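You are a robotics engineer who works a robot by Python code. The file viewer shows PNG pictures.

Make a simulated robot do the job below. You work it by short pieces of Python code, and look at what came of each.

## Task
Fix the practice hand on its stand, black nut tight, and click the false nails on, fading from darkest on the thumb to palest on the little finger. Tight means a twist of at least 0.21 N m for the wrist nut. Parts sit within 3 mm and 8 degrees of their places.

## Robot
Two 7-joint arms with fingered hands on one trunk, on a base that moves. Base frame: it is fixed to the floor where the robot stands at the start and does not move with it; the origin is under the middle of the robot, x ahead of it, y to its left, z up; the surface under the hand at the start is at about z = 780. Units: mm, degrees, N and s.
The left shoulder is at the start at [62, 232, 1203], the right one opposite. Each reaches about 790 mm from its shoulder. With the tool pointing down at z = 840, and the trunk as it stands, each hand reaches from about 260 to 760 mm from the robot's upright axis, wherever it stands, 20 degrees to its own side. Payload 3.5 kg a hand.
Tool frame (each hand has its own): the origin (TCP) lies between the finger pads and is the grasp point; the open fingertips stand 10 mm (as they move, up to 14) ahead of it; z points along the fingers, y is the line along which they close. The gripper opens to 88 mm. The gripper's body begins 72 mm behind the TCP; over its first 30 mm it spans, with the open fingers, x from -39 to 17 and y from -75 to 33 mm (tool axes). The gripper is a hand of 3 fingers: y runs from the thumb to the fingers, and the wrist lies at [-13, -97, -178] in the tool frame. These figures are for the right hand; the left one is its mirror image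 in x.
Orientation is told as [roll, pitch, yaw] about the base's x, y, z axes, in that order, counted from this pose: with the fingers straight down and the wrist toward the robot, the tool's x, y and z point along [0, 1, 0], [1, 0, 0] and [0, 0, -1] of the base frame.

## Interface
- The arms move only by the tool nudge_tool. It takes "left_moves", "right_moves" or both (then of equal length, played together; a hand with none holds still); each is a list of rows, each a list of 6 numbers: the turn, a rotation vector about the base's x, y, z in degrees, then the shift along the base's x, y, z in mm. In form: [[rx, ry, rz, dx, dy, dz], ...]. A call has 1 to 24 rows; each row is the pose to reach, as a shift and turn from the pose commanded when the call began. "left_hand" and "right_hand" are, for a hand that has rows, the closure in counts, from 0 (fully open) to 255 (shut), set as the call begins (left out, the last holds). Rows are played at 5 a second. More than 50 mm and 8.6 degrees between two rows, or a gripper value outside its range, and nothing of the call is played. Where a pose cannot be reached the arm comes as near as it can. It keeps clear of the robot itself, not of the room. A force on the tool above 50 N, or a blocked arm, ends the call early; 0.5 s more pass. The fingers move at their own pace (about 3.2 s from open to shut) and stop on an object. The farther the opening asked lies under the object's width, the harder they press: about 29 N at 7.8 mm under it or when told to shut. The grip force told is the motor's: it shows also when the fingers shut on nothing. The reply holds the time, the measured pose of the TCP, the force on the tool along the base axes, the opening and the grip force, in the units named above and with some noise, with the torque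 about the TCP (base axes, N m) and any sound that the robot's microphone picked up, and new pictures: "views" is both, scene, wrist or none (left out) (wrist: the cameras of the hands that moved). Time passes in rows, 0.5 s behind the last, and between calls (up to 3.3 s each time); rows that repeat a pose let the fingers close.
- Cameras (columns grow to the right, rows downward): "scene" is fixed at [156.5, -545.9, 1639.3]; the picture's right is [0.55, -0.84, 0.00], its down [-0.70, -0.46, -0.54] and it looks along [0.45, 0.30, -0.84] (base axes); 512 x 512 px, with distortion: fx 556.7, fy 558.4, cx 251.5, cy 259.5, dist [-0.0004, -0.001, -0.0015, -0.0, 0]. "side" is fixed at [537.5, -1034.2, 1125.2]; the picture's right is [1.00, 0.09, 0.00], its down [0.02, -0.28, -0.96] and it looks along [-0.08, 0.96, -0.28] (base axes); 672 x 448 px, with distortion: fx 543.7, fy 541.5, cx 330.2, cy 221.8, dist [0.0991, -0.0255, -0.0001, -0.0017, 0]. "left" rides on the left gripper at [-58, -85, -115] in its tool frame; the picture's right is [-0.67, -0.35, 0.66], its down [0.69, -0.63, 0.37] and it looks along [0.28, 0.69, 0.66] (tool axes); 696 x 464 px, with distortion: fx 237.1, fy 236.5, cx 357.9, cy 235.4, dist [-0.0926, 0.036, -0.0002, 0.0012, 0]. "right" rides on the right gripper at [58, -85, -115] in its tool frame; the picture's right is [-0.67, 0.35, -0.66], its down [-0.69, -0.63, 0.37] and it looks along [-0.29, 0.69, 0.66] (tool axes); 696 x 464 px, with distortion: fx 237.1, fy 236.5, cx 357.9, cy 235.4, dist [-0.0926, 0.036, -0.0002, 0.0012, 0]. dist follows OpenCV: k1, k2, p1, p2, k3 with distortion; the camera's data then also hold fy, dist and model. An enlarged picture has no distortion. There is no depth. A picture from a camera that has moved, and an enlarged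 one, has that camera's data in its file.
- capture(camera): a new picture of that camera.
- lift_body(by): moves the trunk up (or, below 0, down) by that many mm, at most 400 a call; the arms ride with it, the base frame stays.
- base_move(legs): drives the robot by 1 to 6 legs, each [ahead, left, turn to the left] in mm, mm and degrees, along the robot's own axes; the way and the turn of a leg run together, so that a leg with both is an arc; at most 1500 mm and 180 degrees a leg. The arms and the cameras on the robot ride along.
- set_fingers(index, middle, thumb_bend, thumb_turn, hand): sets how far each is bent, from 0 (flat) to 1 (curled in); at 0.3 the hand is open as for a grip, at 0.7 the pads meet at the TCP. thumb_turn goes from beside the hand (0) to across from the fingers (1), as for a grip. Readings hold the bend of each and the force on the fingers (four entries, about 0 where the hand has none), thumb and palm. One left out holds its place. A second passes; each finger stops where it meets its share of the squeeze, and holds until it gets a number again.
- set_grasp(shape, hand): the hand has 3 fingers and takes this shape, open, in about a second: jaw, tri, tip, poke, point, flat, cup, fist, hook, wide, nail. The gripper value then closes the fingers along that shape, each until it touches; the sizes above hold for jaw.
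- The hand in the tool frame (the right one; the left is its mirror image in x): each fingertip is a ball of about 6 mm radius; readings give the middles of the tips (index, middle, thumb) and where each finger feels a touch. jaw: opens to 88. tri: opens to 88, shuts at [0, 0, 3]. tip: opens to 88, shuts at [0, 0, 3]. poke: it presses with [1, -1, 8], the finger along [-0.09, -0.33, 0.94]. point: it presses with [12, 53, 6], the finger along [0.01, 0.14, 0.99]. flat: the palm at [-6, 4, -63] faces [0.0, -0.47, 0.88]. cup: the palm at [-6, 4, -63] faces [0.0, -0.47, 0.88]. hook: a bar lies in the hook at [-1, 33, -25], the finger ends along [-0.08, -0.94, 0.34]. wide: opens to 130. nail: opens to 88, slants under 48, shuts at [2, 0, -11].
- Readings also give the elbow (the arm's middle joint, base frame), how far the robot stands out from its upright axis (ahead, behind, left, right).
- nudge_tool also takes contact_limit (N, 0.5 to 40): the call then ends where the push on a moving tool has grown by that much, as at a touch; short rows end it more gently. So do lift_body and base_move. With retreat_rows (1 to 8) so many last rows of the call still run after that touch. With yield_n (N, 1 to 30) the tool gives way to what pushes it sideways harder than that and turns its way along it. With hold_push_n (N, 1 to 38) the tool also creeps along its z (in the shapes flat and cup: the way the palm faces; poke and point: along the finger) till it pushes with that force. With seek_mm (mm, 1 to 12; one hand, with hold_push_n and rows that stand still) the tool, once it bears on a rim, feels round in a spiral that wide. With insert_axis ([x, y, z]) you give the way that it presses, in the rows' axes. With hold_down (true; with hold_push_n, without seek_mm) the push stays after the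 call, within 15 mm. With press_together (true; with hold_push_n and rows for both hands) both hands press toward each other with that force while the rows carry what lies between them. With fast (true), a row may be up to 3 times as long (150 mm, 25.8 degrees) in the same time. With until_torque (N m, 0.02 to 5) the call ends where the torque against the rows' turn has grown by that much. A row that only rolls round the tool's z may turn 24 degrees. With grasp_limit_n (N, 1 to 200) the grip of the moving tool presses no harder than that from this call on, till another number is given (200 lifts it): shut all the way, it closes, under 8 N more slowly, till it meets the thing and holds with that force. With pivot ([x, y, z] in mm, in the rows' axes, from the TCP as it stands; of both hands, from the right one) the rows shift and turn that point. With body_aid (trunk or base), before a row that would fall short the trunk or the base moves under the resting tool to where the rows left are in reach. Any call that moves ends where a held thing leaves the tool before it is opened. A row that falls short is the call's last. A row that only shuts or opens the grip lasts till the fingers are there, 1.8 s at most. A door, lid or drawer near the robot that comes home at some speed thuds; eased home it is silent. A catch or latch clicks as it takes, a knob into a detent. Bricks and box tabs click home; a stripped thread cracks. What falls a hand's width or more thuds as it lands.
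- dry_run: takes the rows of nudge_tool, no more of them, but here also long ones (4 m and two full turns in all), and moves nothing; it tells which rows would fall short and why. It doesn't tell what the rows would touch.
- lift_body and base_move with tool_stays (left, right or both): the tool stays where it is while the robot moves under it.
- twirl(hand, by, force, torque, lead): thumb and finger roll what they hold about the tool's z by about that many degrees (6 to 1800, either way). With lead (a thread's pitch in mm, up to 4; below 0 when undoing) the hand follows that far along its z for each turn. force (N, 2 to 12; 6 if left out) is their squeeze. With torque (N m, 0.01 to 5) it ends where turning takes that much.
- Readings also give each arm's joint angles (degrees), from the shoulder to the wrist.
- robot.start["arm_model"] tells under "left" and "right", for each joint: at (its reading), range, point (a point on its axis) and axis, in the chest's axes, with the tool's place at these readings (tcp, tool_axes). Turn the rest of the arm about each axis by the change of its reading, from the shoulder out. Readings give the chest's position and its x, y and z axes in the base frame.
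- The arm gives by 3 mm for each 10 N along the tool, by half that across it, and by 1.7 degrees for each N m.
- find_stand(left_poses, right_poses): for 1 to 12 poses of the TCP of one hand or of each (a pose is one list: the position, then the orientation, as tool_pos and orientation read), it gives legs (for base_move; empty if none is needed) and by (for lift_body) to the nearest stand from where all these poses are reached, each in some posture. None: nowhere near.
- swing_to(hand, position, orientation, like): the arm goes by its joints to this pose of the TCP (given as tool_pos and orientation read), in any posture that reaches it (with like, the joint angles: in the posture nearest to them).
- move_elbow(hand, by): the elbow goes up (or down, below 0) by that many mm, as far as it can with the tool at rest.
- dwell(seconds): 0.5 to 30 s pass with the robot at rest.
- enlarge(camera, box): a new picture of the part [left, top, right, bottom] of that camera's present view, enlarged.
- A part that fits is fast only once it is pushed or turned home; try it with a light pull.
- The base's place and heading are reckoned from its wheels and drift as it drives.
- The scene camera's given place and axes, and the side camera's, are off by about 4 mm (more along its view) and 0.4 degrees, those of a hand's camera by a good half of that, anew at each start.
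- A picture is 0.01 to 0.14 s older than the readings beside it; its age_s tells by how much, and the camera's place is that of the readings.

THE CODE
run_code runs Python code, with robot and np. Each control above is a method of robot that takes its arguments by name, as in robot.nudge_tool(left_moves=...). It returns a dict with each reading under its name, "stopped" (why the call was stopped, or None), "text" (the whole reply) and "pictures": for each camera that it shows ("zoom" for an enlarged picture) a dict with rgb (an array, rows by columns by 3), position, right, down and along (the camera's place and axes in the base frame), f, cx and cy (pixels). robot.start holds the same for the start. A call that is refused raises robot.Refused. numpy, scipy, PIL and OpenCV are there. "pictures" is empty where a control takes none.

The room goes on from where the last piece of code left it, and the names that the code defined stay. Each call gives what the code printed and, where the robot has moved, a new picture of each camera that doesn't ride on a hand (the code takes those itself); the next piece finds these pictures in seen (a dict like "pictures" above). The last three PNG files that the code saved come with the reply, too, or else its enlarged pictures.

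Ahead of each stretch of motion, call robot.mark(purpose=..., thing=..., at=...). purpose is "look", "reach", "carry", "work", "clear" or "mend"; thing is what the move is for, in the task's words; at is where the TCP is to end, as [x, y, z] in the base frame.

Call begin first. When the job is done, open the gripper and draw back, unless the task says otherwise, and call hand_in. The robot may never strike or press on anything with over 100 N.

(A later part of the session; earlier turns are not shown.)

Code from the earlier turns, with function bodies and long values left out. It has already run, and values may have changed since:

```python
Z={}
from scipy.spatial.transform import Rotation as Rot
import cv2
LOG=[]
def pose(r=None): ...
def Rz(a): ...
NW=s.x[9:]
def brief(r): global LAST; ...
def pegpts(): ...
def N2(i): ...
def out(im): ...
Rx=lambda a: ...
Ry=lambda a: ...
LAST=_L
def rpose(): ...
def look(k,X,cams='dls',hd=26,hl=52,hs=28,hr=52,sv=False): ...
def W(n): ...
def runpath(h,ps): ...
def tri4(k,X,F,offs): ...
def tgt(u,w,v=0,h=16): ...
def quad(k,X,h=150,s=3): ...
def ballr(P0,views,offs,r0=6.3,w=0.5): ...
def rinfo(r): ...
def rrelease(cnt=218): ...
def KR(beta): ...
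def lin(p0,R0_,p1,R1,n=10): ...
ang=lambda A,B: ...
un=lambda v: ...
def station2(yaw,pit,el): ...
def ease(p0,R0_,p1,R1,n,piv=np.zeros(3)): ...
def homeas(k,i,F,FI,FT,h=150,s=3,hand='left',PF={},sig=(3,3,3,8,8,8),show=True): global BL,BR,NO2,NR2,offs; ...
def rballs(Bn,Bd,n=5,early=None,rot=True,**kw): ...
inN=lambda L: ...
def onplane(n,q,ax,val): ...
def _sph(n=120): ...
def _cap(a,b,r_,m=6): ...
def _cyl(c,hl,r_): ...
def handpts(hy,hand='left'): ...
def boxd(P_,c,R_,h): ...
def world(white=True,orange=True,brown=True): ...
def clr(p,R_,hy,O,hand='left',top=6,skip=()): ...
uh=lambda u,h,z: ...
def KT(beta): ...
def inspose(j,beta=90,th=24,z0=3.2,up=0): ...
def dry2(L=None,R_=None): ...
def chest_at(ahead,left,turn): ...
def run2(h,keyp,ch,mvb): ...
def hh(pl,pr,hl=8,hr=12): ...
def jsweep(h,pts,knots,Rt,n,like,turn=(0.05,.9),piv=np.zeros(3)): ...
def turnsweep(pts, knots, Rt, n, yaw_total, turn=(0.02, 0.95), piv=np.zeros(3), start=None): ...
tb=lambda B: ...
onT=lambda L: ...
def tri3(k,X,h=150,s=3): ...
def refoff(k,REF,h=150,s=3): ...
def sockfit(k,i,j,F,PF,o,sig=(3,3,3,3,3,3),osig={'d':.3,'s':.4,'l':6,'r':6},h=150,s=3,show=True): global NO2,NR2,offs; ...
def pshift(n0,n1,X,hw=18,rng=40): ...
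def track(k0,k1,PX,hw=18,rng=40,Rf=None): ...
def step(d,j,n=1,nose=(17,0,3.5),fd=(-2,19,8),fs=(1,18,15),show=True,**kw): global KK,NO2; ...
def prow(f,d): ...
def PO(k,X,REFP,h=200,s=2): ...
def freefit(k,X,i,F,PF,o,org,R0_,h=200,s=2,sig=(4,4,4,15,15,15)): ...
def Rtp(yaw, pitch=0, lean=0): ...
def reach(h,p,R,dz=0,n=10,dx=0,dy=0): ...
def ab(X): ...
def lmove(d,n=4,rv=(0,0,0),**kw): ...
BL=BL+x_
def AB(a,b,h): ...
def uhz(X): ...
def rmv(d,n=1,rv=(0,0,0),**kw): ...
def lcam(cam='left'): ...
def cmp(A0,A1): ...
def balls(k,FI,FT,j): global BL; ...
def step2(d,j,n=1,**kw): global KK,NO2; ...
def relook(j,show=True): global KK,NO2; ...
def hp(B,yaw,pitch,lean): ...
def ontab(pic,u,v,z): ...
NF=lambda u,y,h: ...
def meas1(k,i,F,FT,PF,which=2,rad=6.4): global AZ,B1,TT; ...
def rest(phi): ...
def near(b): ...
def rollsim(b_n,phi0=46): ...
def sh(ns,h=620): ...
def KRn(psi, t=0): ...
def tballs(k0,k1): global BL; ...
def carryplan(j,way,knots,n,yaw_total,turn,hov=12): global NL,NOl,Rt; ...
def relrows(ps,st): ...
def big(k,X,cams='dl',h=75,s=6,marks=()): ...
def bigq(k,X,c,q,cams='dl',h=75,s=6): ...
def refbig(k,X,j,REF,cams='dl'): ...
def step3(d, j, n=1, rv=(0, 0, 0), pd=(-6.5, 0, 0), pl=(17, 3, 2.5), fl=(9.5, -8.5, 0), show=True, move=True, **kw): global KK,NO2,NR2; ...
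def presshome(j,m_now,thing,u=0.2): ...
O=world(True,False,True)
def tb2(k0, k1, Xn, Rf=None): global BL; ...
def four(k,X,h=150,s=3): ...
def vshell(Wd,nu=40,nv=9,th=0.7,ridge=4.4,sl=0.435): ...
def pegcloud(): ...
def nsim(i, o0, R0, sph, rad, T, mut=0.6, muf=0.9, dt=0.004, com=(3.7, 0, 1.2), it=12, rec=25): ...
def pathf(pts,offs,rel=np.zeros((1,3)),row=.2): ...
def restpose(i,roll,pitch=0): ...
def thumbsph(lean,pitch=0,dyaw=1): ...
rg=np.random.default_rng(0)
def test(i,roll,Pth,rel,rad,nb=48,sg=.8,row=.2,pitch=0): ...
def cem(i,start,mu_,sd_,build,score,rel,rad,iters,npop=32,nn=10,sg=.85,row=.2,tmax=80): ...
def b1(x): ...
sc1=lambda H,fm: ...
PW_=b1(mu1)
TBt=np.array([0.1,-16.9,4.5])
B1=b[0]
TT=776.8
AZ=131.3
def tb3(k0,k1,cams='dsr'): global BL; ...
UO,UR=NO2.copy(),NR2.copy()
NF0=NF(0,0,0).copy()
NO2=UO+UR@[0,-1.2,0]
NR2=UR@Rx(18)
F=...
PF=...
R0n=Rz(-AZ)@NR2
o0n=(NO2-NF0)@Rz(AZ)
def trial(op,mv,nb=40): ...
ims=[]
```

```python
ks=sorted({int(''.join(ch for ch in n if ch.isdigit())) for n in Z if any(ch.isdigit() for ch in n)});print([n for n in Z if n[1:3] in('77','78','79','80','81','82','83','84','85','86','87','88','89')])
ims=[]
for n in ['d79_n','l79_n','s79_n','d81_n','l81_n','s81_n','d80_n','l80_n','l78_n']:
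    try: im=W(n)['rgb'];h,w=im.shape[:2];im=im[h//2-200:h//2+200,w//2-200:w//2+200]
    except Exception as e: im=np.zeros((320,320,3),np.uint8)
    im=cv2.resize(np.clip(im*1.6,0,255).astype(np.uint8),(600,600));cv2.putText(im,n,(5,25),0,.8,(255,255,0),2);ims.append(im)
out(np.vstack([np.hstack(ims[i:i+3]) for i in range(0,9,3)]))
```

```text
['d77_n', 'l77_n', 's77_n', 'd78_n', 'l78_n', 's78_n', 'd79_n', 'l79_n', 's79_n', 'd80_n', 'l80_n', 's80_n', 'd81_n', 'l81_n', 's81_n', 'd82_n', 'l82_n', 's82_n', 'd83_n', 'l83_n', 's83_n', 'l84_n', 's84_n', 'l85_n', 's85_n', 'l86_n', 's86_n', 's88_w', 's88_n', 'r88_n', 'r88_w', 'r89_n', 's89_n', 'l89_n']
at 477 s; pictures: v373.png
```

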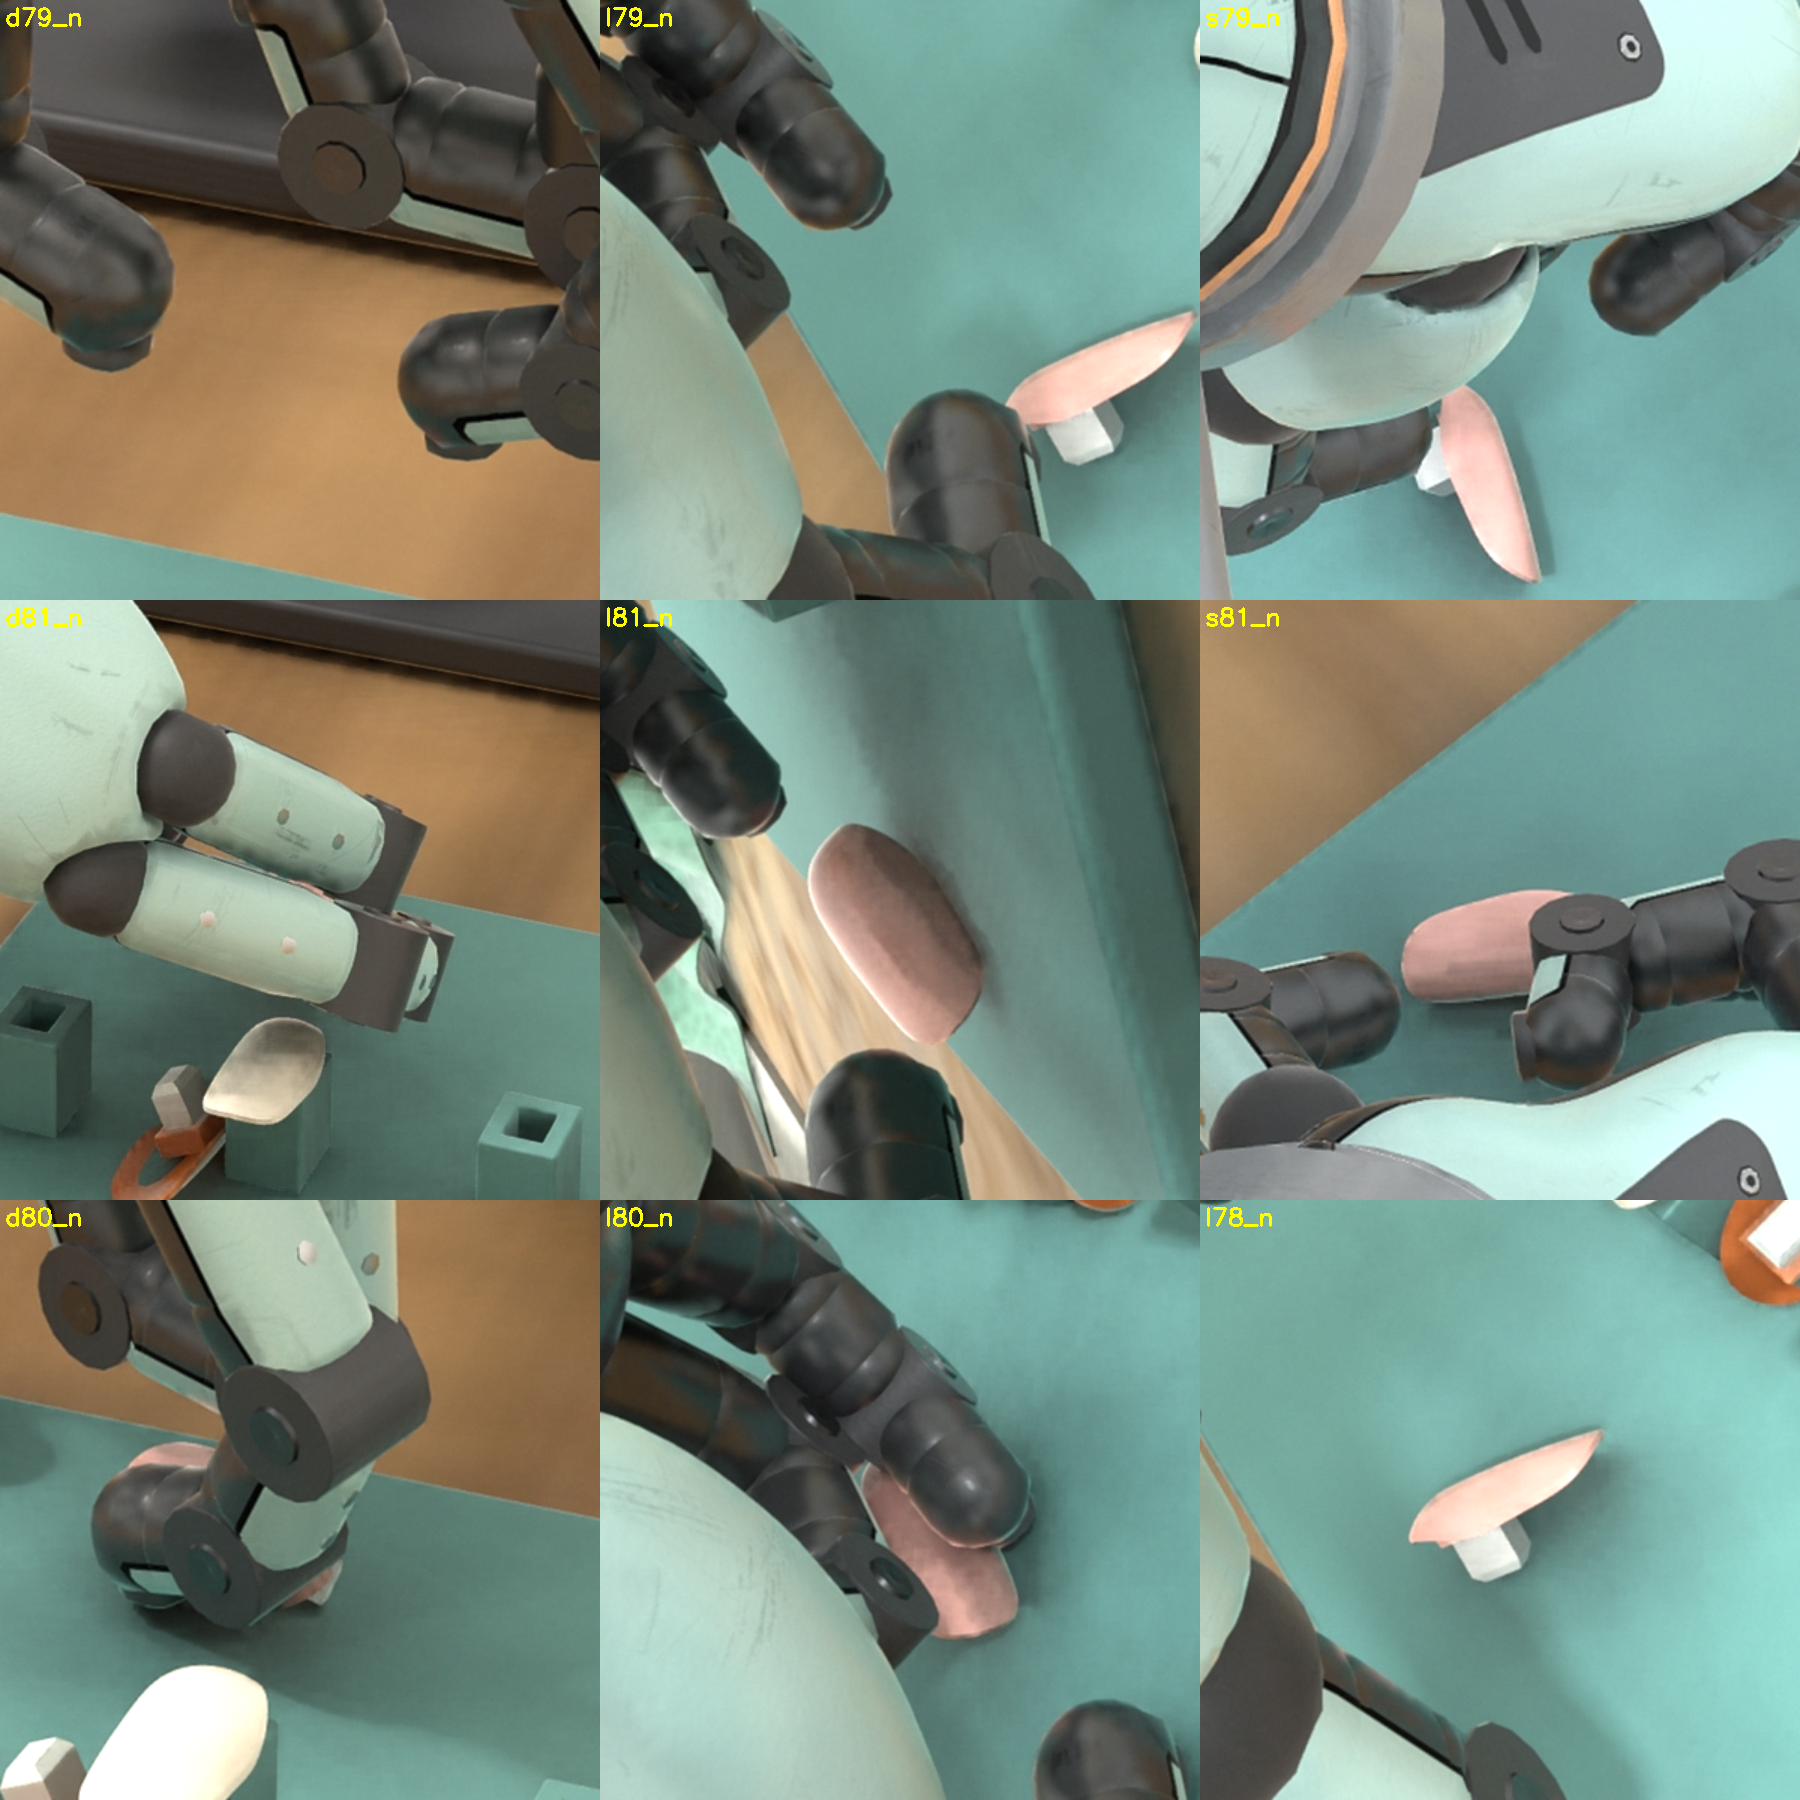

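```python
robot.mark(purpose='mend',thing='palest false nail, rolled in the pinch',at=(pose(LAST)[0]+Rz(AZ)@[16,10,9]).round(1).tolist())
rows=[np.r_[0,0,0,Rz(AZ)@np.array(d)].round(2).tolist() for d in [(0,0,0),(1,-0.5,3),(6,1.5,7.5),(12,6,9.5),(15.5,10,9.5)]]
r=robot.nudge_tool(left_moves=rows,left_hand=200);brief(r)
NO=NF0+Rz(AZ)@[7,-1,10];look(209,NO,'dlsr',hd=34,hs=28,hl=70,hr=50);four(209,NO)
```

```text
t: 478.6 | tool_pos: [407.5, -570.8, 800.2] | orientation: [45.9, -2.5, -139.1] | wrist_force: [0.4, -1.1, 0.0] | ft_torque: [0.0, 0.0, 0.06] | finger_gap: 17.4 | gripper_force: 0.0 | finger forces: [0.0, 0.1, 0.0, 0.1, 0.1, 0.0] | fingertips: [[-0.2, 15.5, 3.3], [7.1, -3.0, -39.5], [-0.3, -16.3, 3.2]] | joint angles: [67.3, 15.5, -100.3, 73.5, 26.3, 0.9, -15.4]
at 479 s; pictures: scene, side, v374.png
```

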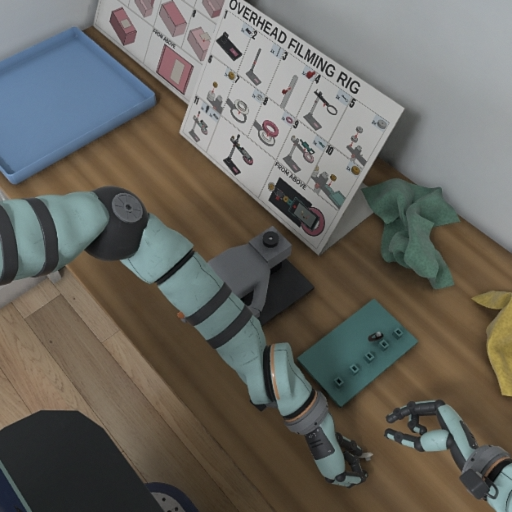

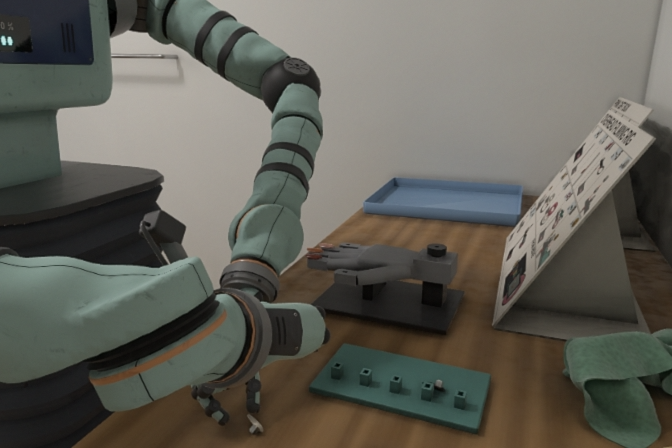

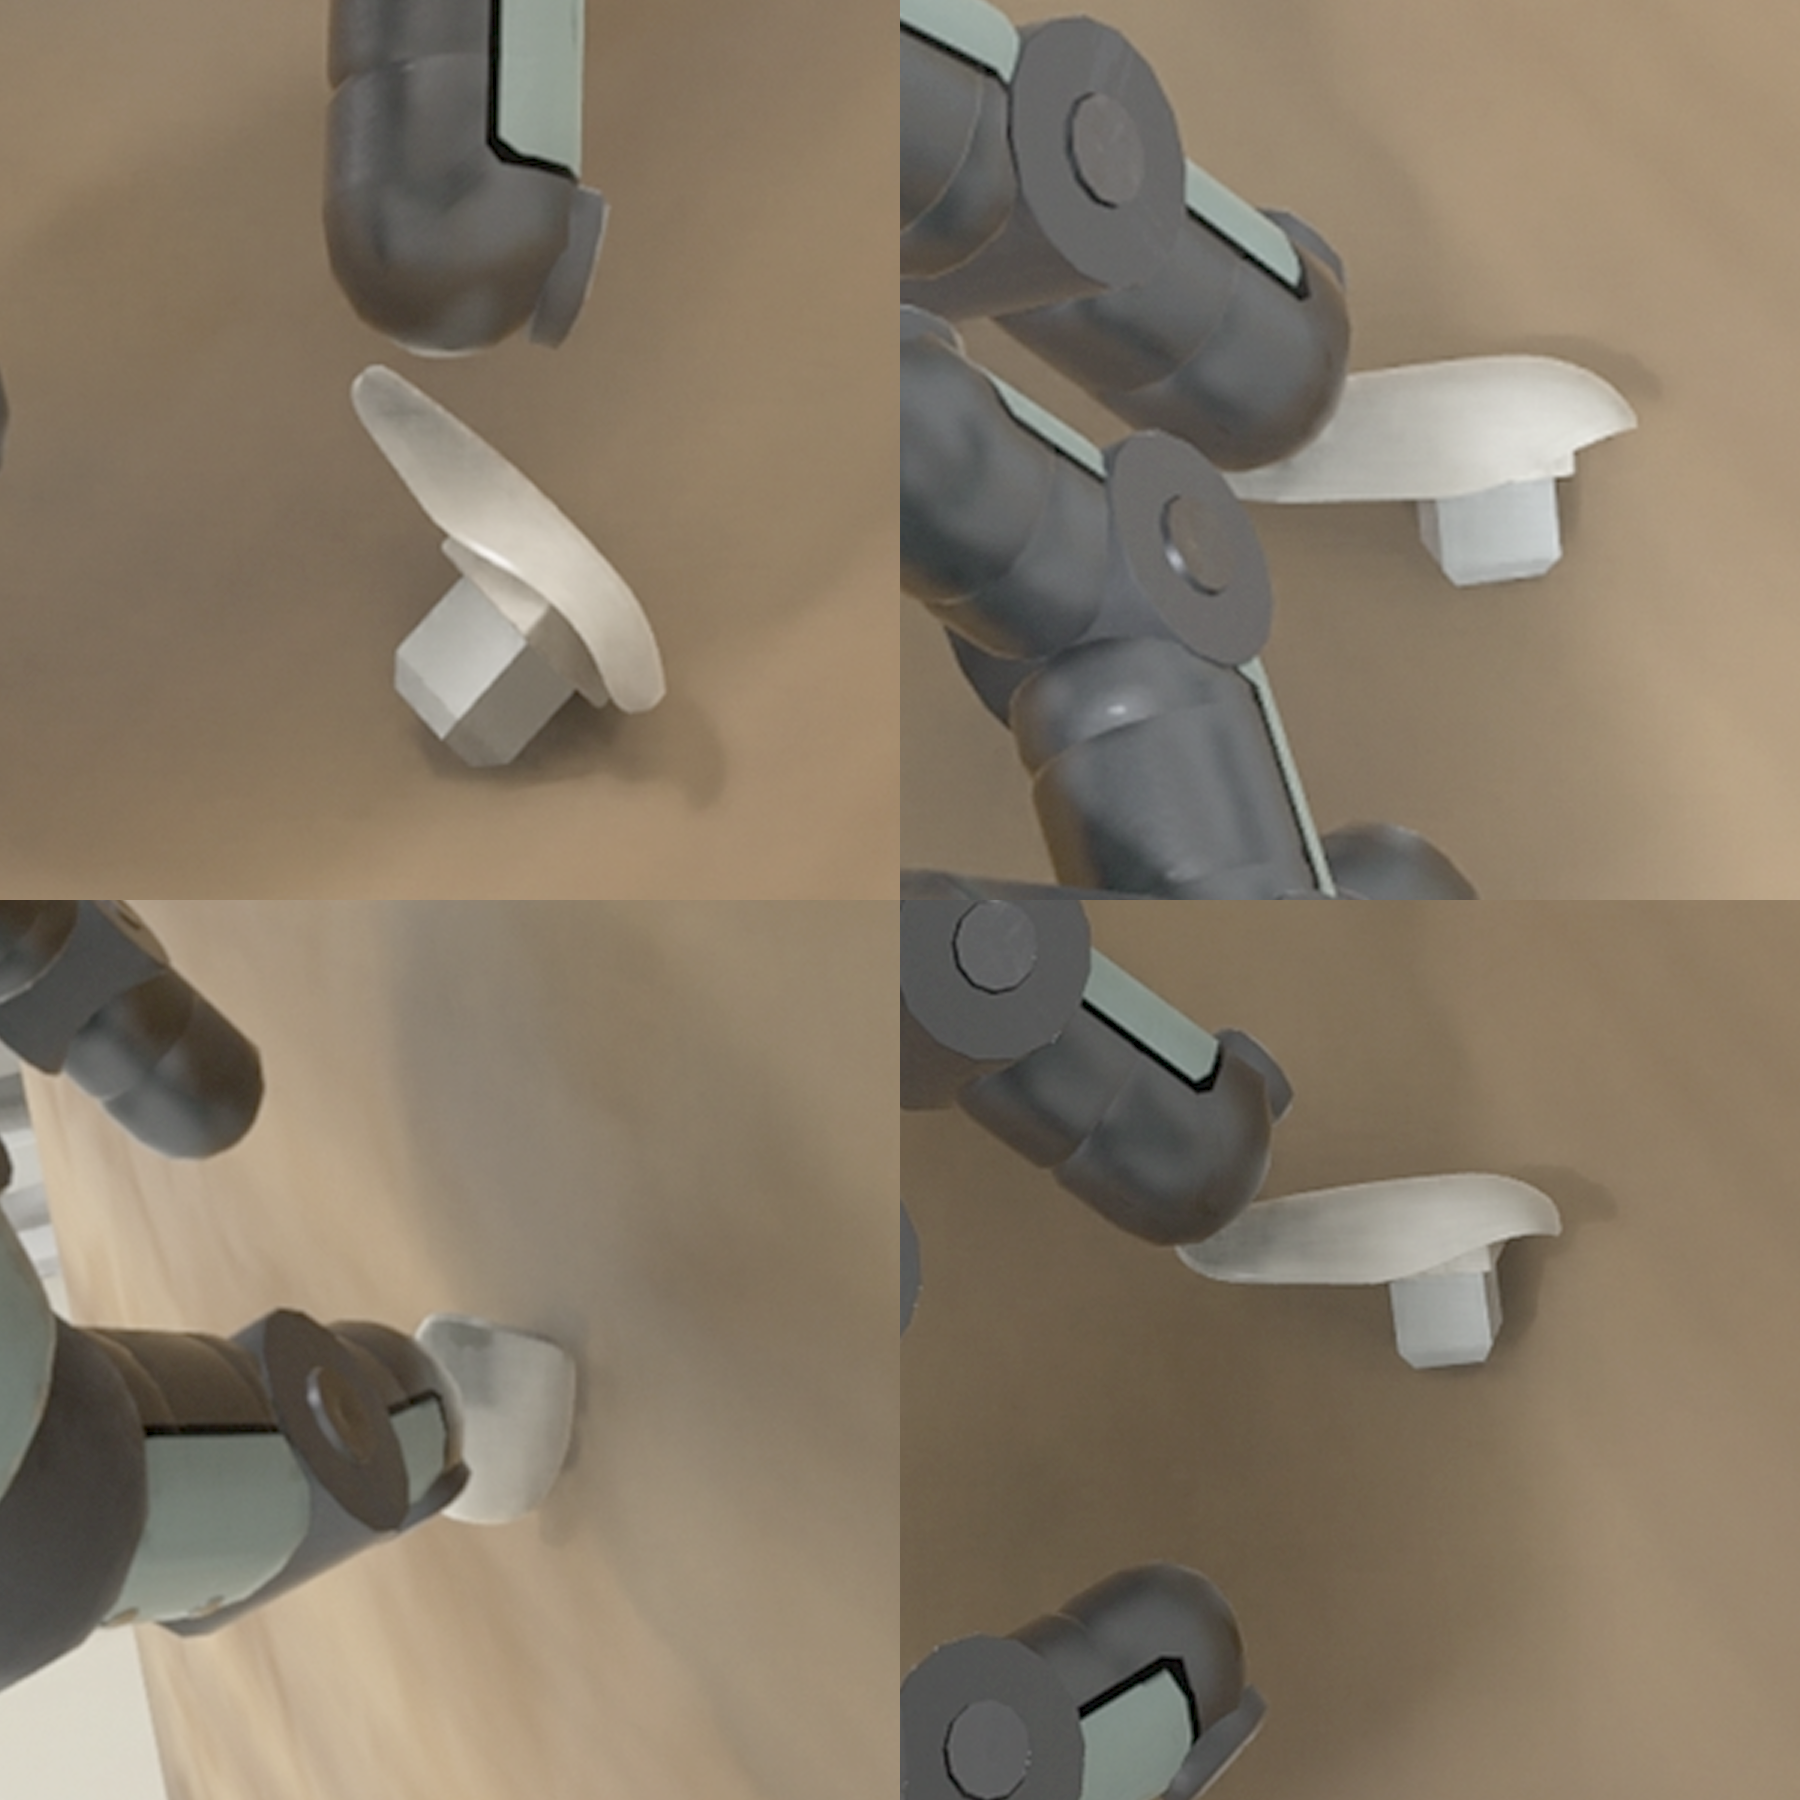

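```python
OFF0={'d':(0.5,1.4),'s':(2.3,-1.0),'l':(-10,10),'r':(-12,-36.5)}
NO2=NF0+Rz(AZ)@[-2,-1,4.5];NR2=Rz(128)@Rx(56)
F={'d':[(375,366),(357,376),(352,398),(370,436),(405,487),(410,382),(470,428),(530,480),(590,545),(630,592),(655,645),(665,690),(650,709),(625,712)],
   's':[(1355,374),(1420,364),(1500,355),(1560,361),(1605,383),(1637,425),(1250,499),(1320,502),(1400,499)],
   'r':[(1260,1202),(1330,1189),(1410,1178),(1480,1173),(1530,1186),(1558,1212),(1560,1234),(1178,1255),(1200,1275),(1250,1283),(1330,1283)],
   'l':[(420,1325),(440,1314),(500,1322),(550,1339),(574,1362),(571,1430),(555,1485),(525,1516),(485,1524),(450,1517)]}
PF={'d':[(395,655),(396,692),(472,765),(505,765),(430,615),(545,724)],'s':[(1561,555),(1545,576),(1457,586),(1558,510),(1420,533)],'r':[(1502,1320),(1486,1360),(1416,1369),(1399,1353),(1394,1310)]}
FT={'d':[(323,215),(334,275),(360,322),(405,350),(455,356),(505,341),(540,297),(565,245)],'s':[(1346,290),(1351,340),(1341,395),(1315,438),(1275,463),(1235,471)],'r':[(1270,1150),(1258,1195),(1228,1231),(1185,1246),(1145,1242)],'l':[(345,1321),(385,1325),(425,1350),(452,1390),(463,1435)]}
meas1(209,1,F,FT,PF)
```

```text
nail [ 0.93  0.51 -0.39  2.5   0.29  4.42] peg tip [ 0.88  0.77 -6.38] cost 28.3 {'d209_n': [-0.2, 1.9], 's209_n': [1.9, -2.2], 'r209_n': [-13.4, -36.9], 'l209_n': [-7.6, 15.9]}
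nail in left tool [ -1.8  -11.24  23.56] [ 52.26 -45.37  24.28]
nail in right tool [-79.02 -11.83  71.19] [  24.25   51.66 -151.95]
(np.float64(6.39), np.float64(0.57))
[ 426.24 -575.51  781.5 ] [ 58.4   -3.49 130.72]
lowest 777.0808660086298 776.792881521271 787.4659001525594
ball rel [15.35 -4.83 17.53] in nail [16.12  7.82 10.48]
at 479 s; pictures: v375.png
```

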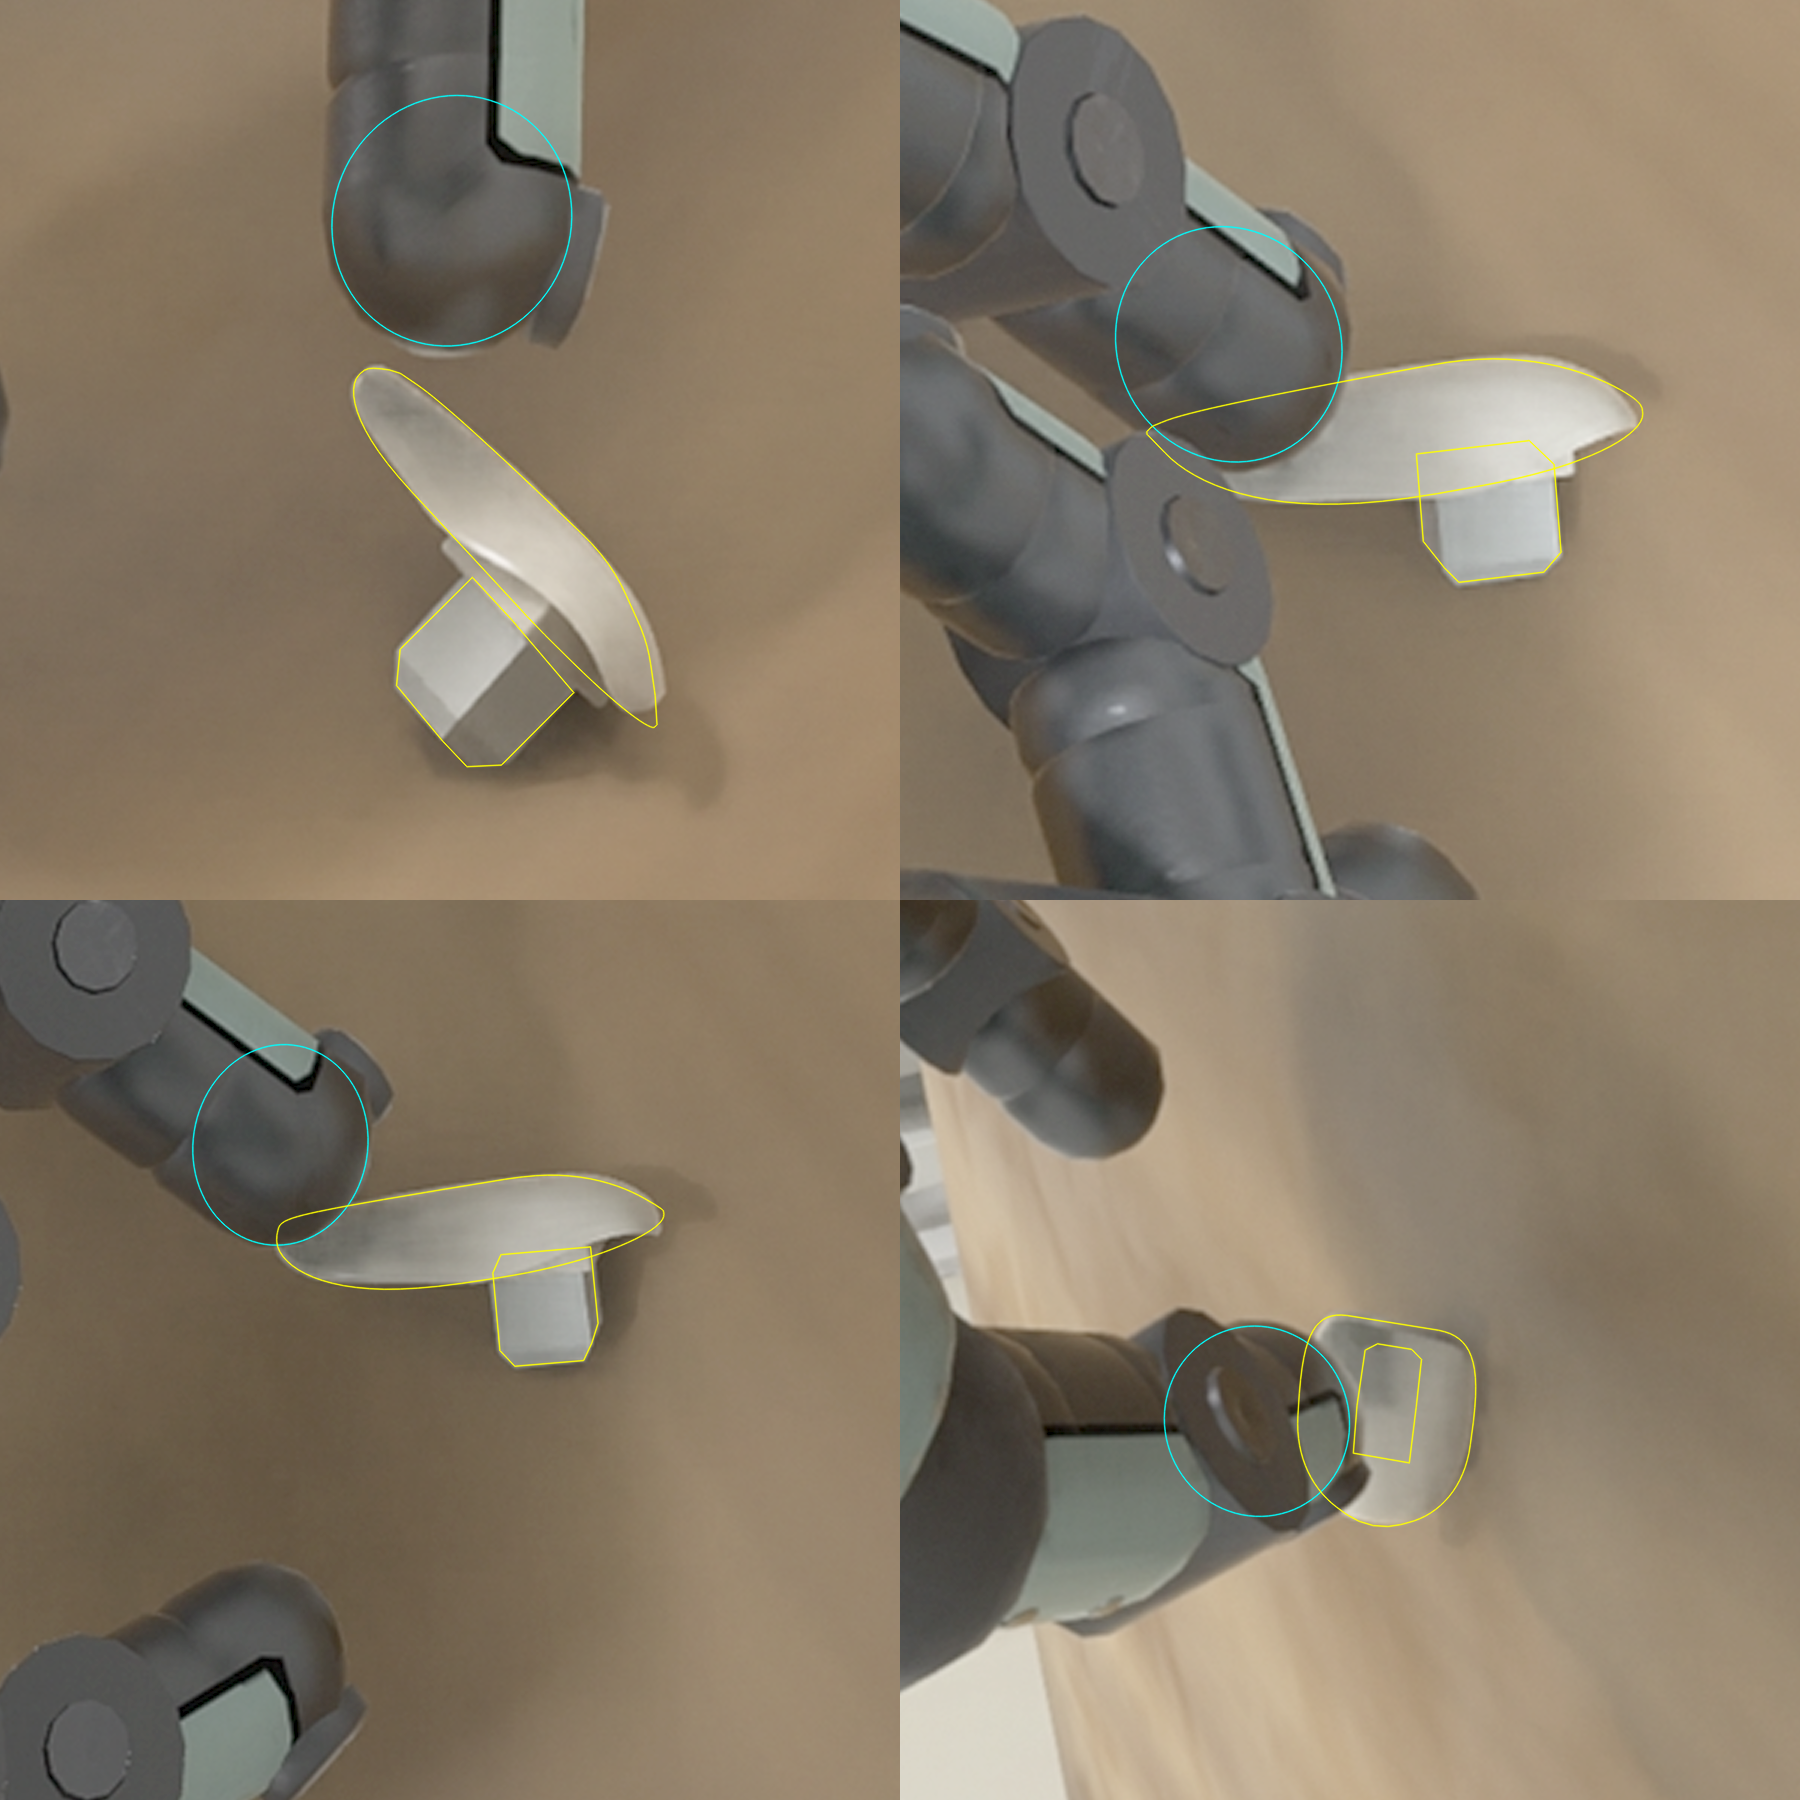

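```python
rel46,rad46=thumbsph(-46,-2.5,0);rad46[0]=6.7
for dz in (0,.7,1.4,2.1):
    H,fm,of=test(1,56,np.r_[PW_,[[27.5,7.5,14]]]+[0,0,dz],rel46,rad46,nb=120,sg=.85);ok=np.abs(H[-1,:,3])<8
    print(dz,ok.mean().round(2),np.median(H[-1][ok],0).round(0),np.unique(H[-1,~ok,3].round(-1),return_counts=True))
p_,R_=hp(NO2+[0,0,5],113+90-360,-2.5,-46);print(reach('left',p_,R_),hh([(p_,R_)],[rpose()],17,9),clr(p_,R_,17,O,top=3,skip=('table',)))
```

```text
0 0.92 [ 4.  6.  6.  0. 29. -3.] (array([-50., -40.,  50.,  60.]), array([5, 3, 1, 1]))
0.7 0.89 [ 4.  5.  6.  0. 29. -5.] (array([-50.,  50.,  60.]), array([3, 5, 5]))
1.4 0.75 [ 3.  5.  6.  0. 29. -8.] (array([-50., -40.,  50.,  60.]), array([ 1,  1, 11, 17]))
2.1 0.53 [  3.   5.   6.   0.  29. -13.] (array([50., 60.]), array([27, 29]))
['q[75, 6, -117, 50, 9, 38, -11] mg29 el[395, -227, 1114] wr[473, -422, 918]', 'q[75, 7, -116, 50, -153, -37, -171] mg1 el[395, -226, 1112] wr[473, -422, 918]', 'q[46, 3, -50, 50, -101, 60, 24] mg26 el[330, -191, 1009] wr[473, -422, 918]', 'q[50, 6, -60, 50, 121, -54, -127] mg29 el[346, -187, 1022] wr[473, -422, 918]'] [50] [(40.4, 'cam', 'tray'), (40.8, 'tm', 'tray'), (42.9, 'thenar', 'tray')]
at 479 s; pictures: none, as the robot has not moved
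```

```python
TT=777.0;Bn=(B1-NF(0,0,0))@Rz(AZ);p,R=pose(LAST);tbw=R@TBt
Pth=np.r_[PW_[1:],[[27.5,7.5,14]]]+[0,0,.3]
rows=[np.r_[0,0,0,Rz(AZ)@(q-Bn)].round(2).tolist() for q in Pth]
for q,a in (((27.5,3,18),-3),((25,-5,19),-8),((21,-12,19),-12)):
    rows.append(np.r_[0,0,a,Rz(AZ)@(np.array(q)-Bn)+tbw-Rz(a)@tbw].round(2).tolist())
r=robot.nudge_tool(left_moves=rows);brief(r)
NO=NF(10,4,9);look(210,NO,'dlsr',hd=34,hs=28,hl=70,hr=50);four(210,NO)
```

```text
t: 480.9 | tool_pos: [408.4, -559.3, 802.4] | orientation: [46.1, -2.6, -151.1] | wrist_force: [0.2, 0.1, 0.2] | ft_torque: [0.0, -0.01, 0.0] | finger_gap: 17.4 | gripper_force: 0.2 | finger forces: [0.0, 0.0, 0.1, 0.0, 0.0, 0.0] | fingertips: [[-0.2, 15.5, 3.3], [7.1, -3.0, -39.5], [-0.3, -16.3, 3.2]] | joint angles: [75.6, 14.3, -112.2, 68.9, 21.7, 20.0, -16.0]
at 481 s; pictures: scene, side, v376.png
```

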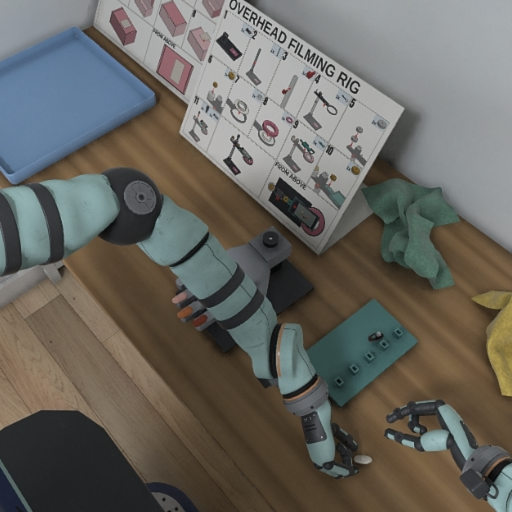

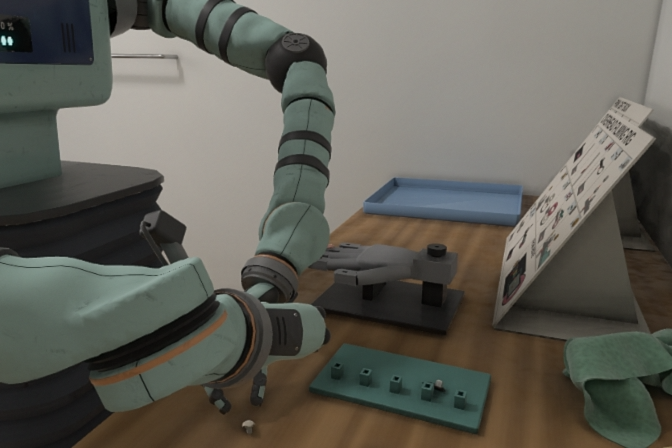

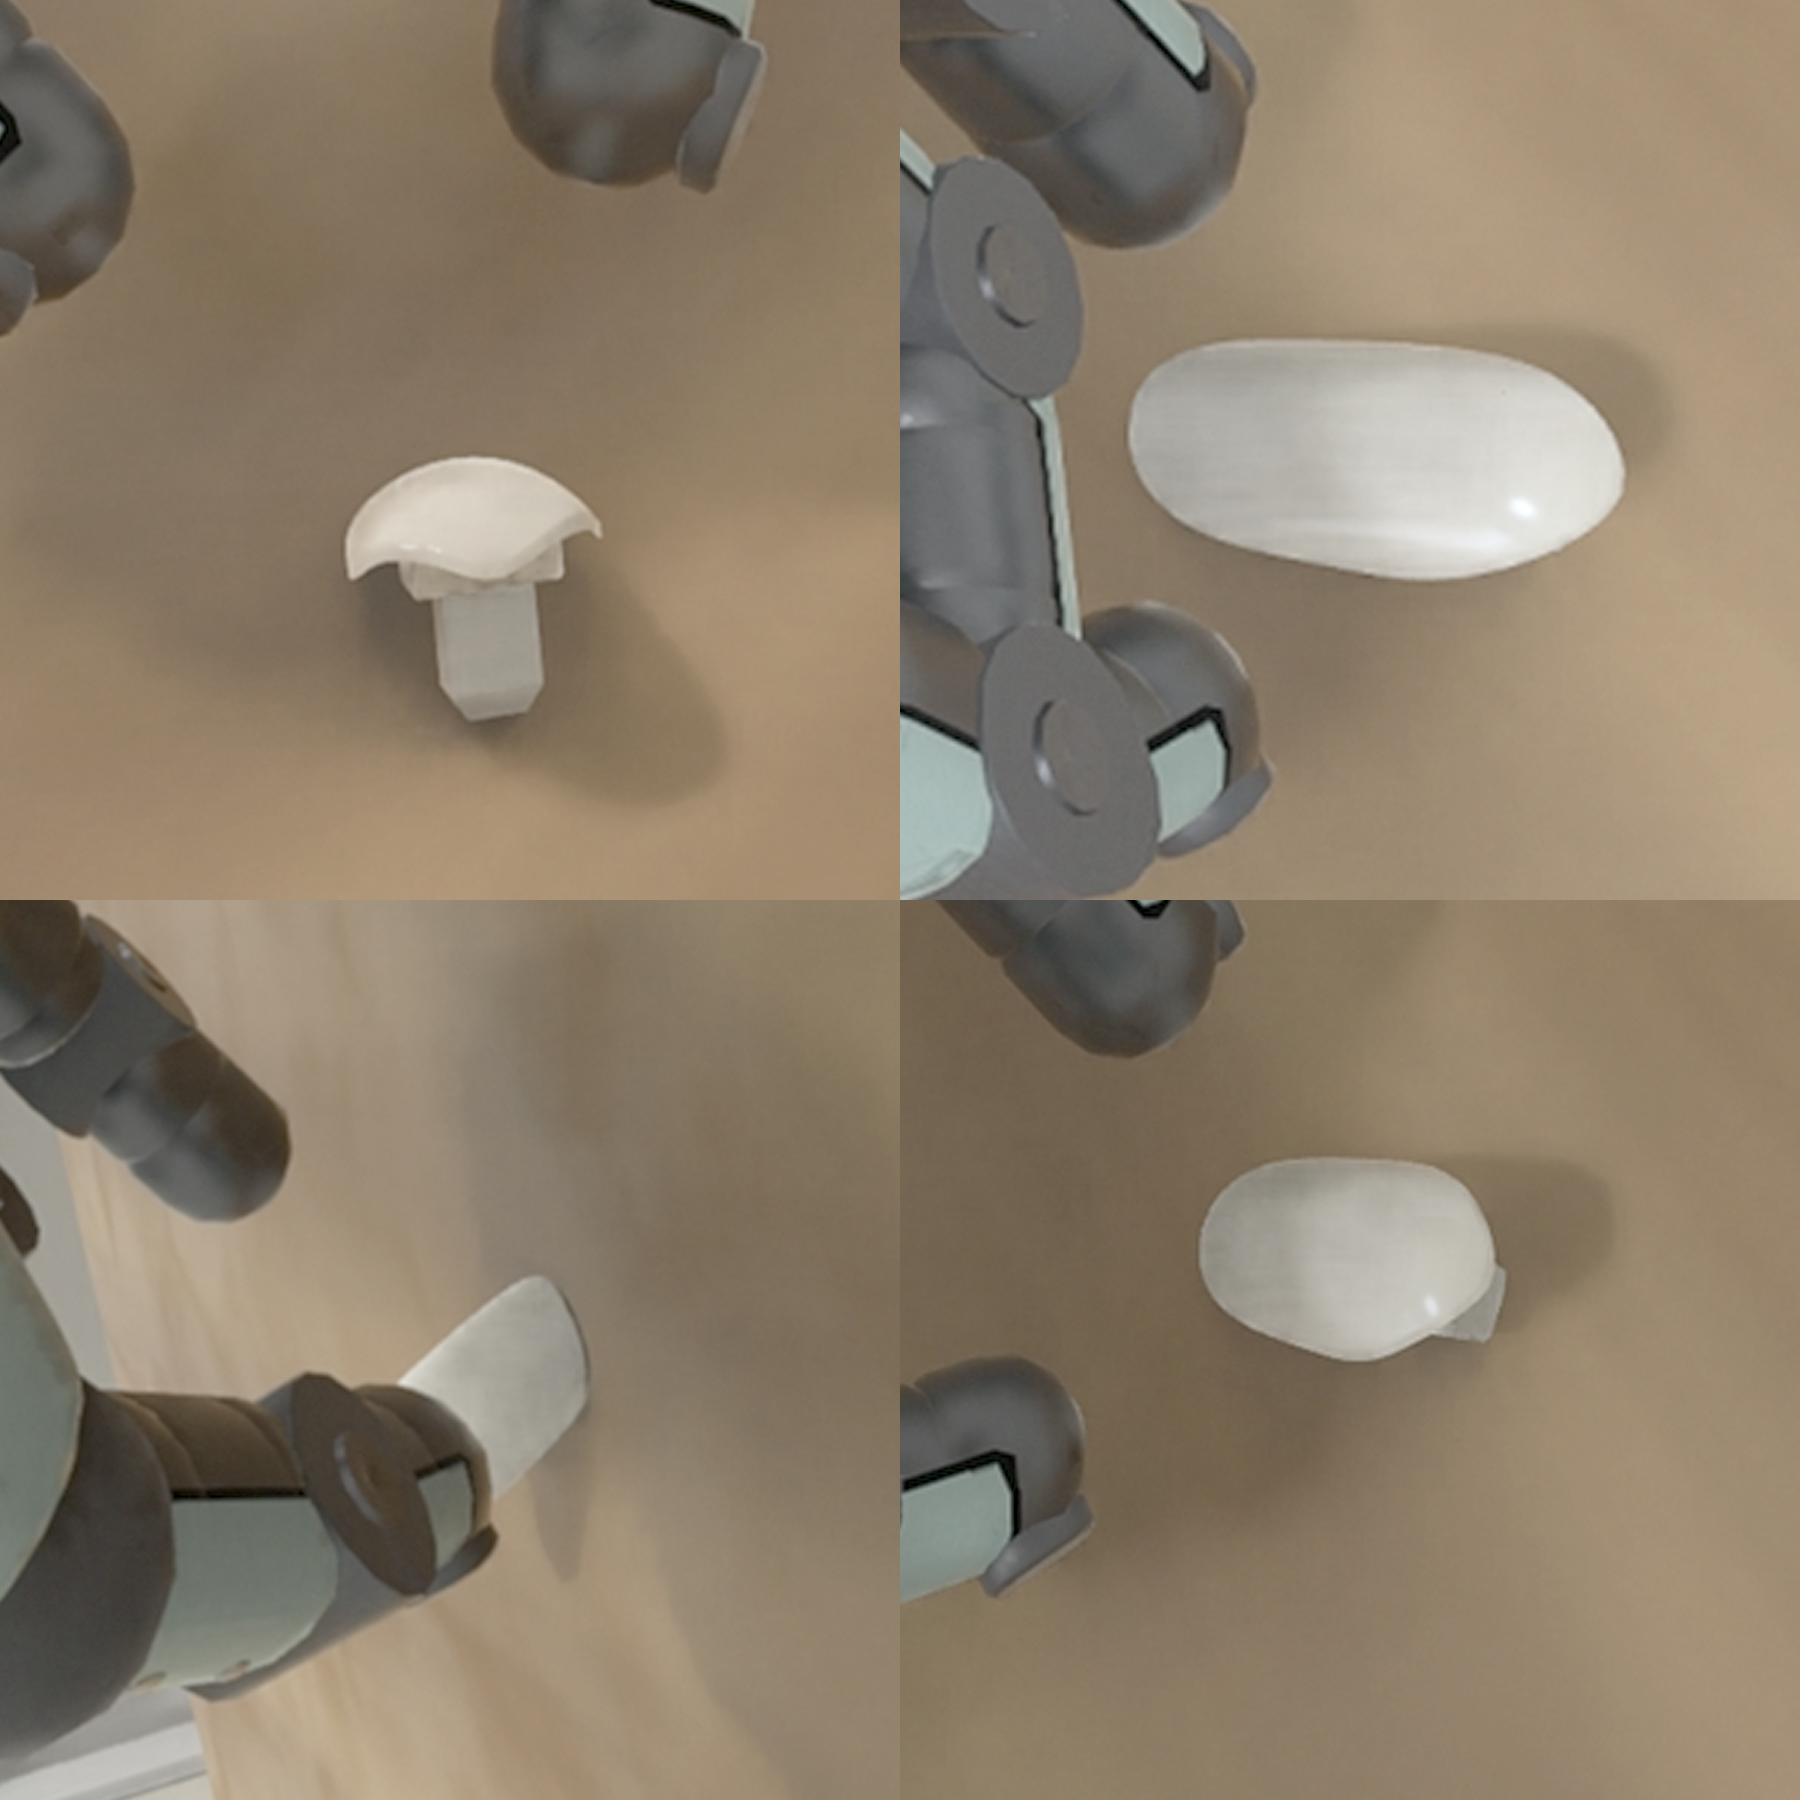

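```python
NO2=NF(3,5,6.4);NR2=Rz(AZ-18)@Ry(28)
F={'d':[(351,578),(346,548),(358,512),(395,480),(440,461),(480,456),(525,468),(570,495),(597,520),(601,536)],
   's':[(1129,435),(1138,390),(1170,358),(1220,341),(1300,339),(1400,343),(1490,352),(1560,380),(1605,425),(1624,475),(1605,517),(1550,554),(1480,575),(1410,578),(1320,563),(1230,543),(1175,516),(1140,478)],
   'l':[(405,1380),(450,1335),(505,1290),(538,1276),(562,1295),(582,1345),(586,1395),(565,1432),(500,1495)],
   'r':[(1199,1250),(1210,1205),(1250,1171),(1310,1158),(1380,1159),(1440,1168),(1475,1205),(1494,1255),(1490,1288),(1440,1328),(1390,1355),(1350,1360),(1290,1342),(1235,1317),(1208,1287)]}
PF={'d':[(436,630),(440,683),(470,720),(528,712),(543,683),(538,620)],'r':[(1506,1272),(1493,1332),(1484,1342)]}
FT={'d':[(491,60),(499,115),(528,159),(570,181),(620,187),(665,175)],'s':[(1247,115),(1235,175),(1208,216),(1165,242),(1120,249),(1080,240)],'r':[(1217,945),(1208,995),(1178,1038),(1135,1057),(1095,1051)],'l':[(375,1385),(415,1388),(455,1413),(483,1450),(492,1500)]}
FI={'d':[(100,100),(125,140),(134,187),(122,240),(95,278),(60,298)],'s':[(1110,608),(1150,601),(1200,620),(1238,660),(1257,710)],'r':[(985,1358),(1020,1357),(1055,1376),(1080,1415),(1085,1460)],'l':[(283,1112),(290,1150),(280,1190),(250,1216),(215,1221),(180,1208)]}
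homeas(210,1,F,FI,FT,PF=PF,sig=(3,3,3,1,2,10));e=Rot.from_matrix(NR2).as_euler('xyz',degrees=True);AZ=e[2];print(NO2,e,(NO2+pegpts()@NR2.T)[:,2].min(),(BL-NF(0,0,0))@Rz(AZ))
```

```text
nail [ 0.33  0.61 -0.08  1.25 -0.44 -1.95] peg tip [ 0.38  0.74 -6.08] cost 34.2 {'d210_n': [-0.7, 1.8], 's210_n': [2.3, -2.1], 'l210_n': [-7.3, 16.1], 'r210_n': [-12.5, -36.2]}
(np.float64(5.76), np.float64(0.54)) (np.float64(6.5), np.float64(0.64)) 
balls in nail [[  9.44  20.33  20.65]
 [ 13.87 -10.36  22.2 ]] 
read [[  5.4   19.59  19.49]
 [ 10.27 -11.82  20.59]]
balls in tool [[ -3.3   15.59   3.36]
 [ -2.94 -15.45   2.92]]
nail in left tool [ 1.48 -2.41 27.48] [  3.28 -18.79  -8.19]
nail in right tool [-77.31 -18.52  71.54] [ -17.88 -122.42  112.73]
[ 419.83 -576.49  783.17] [  0.21  27.54 110.51] 776.7392083259117 [[ 17.95  20.25  20.19]
 [ 22.55 -10.44  19.41]]
at 481 s; pictures: v377.png
```

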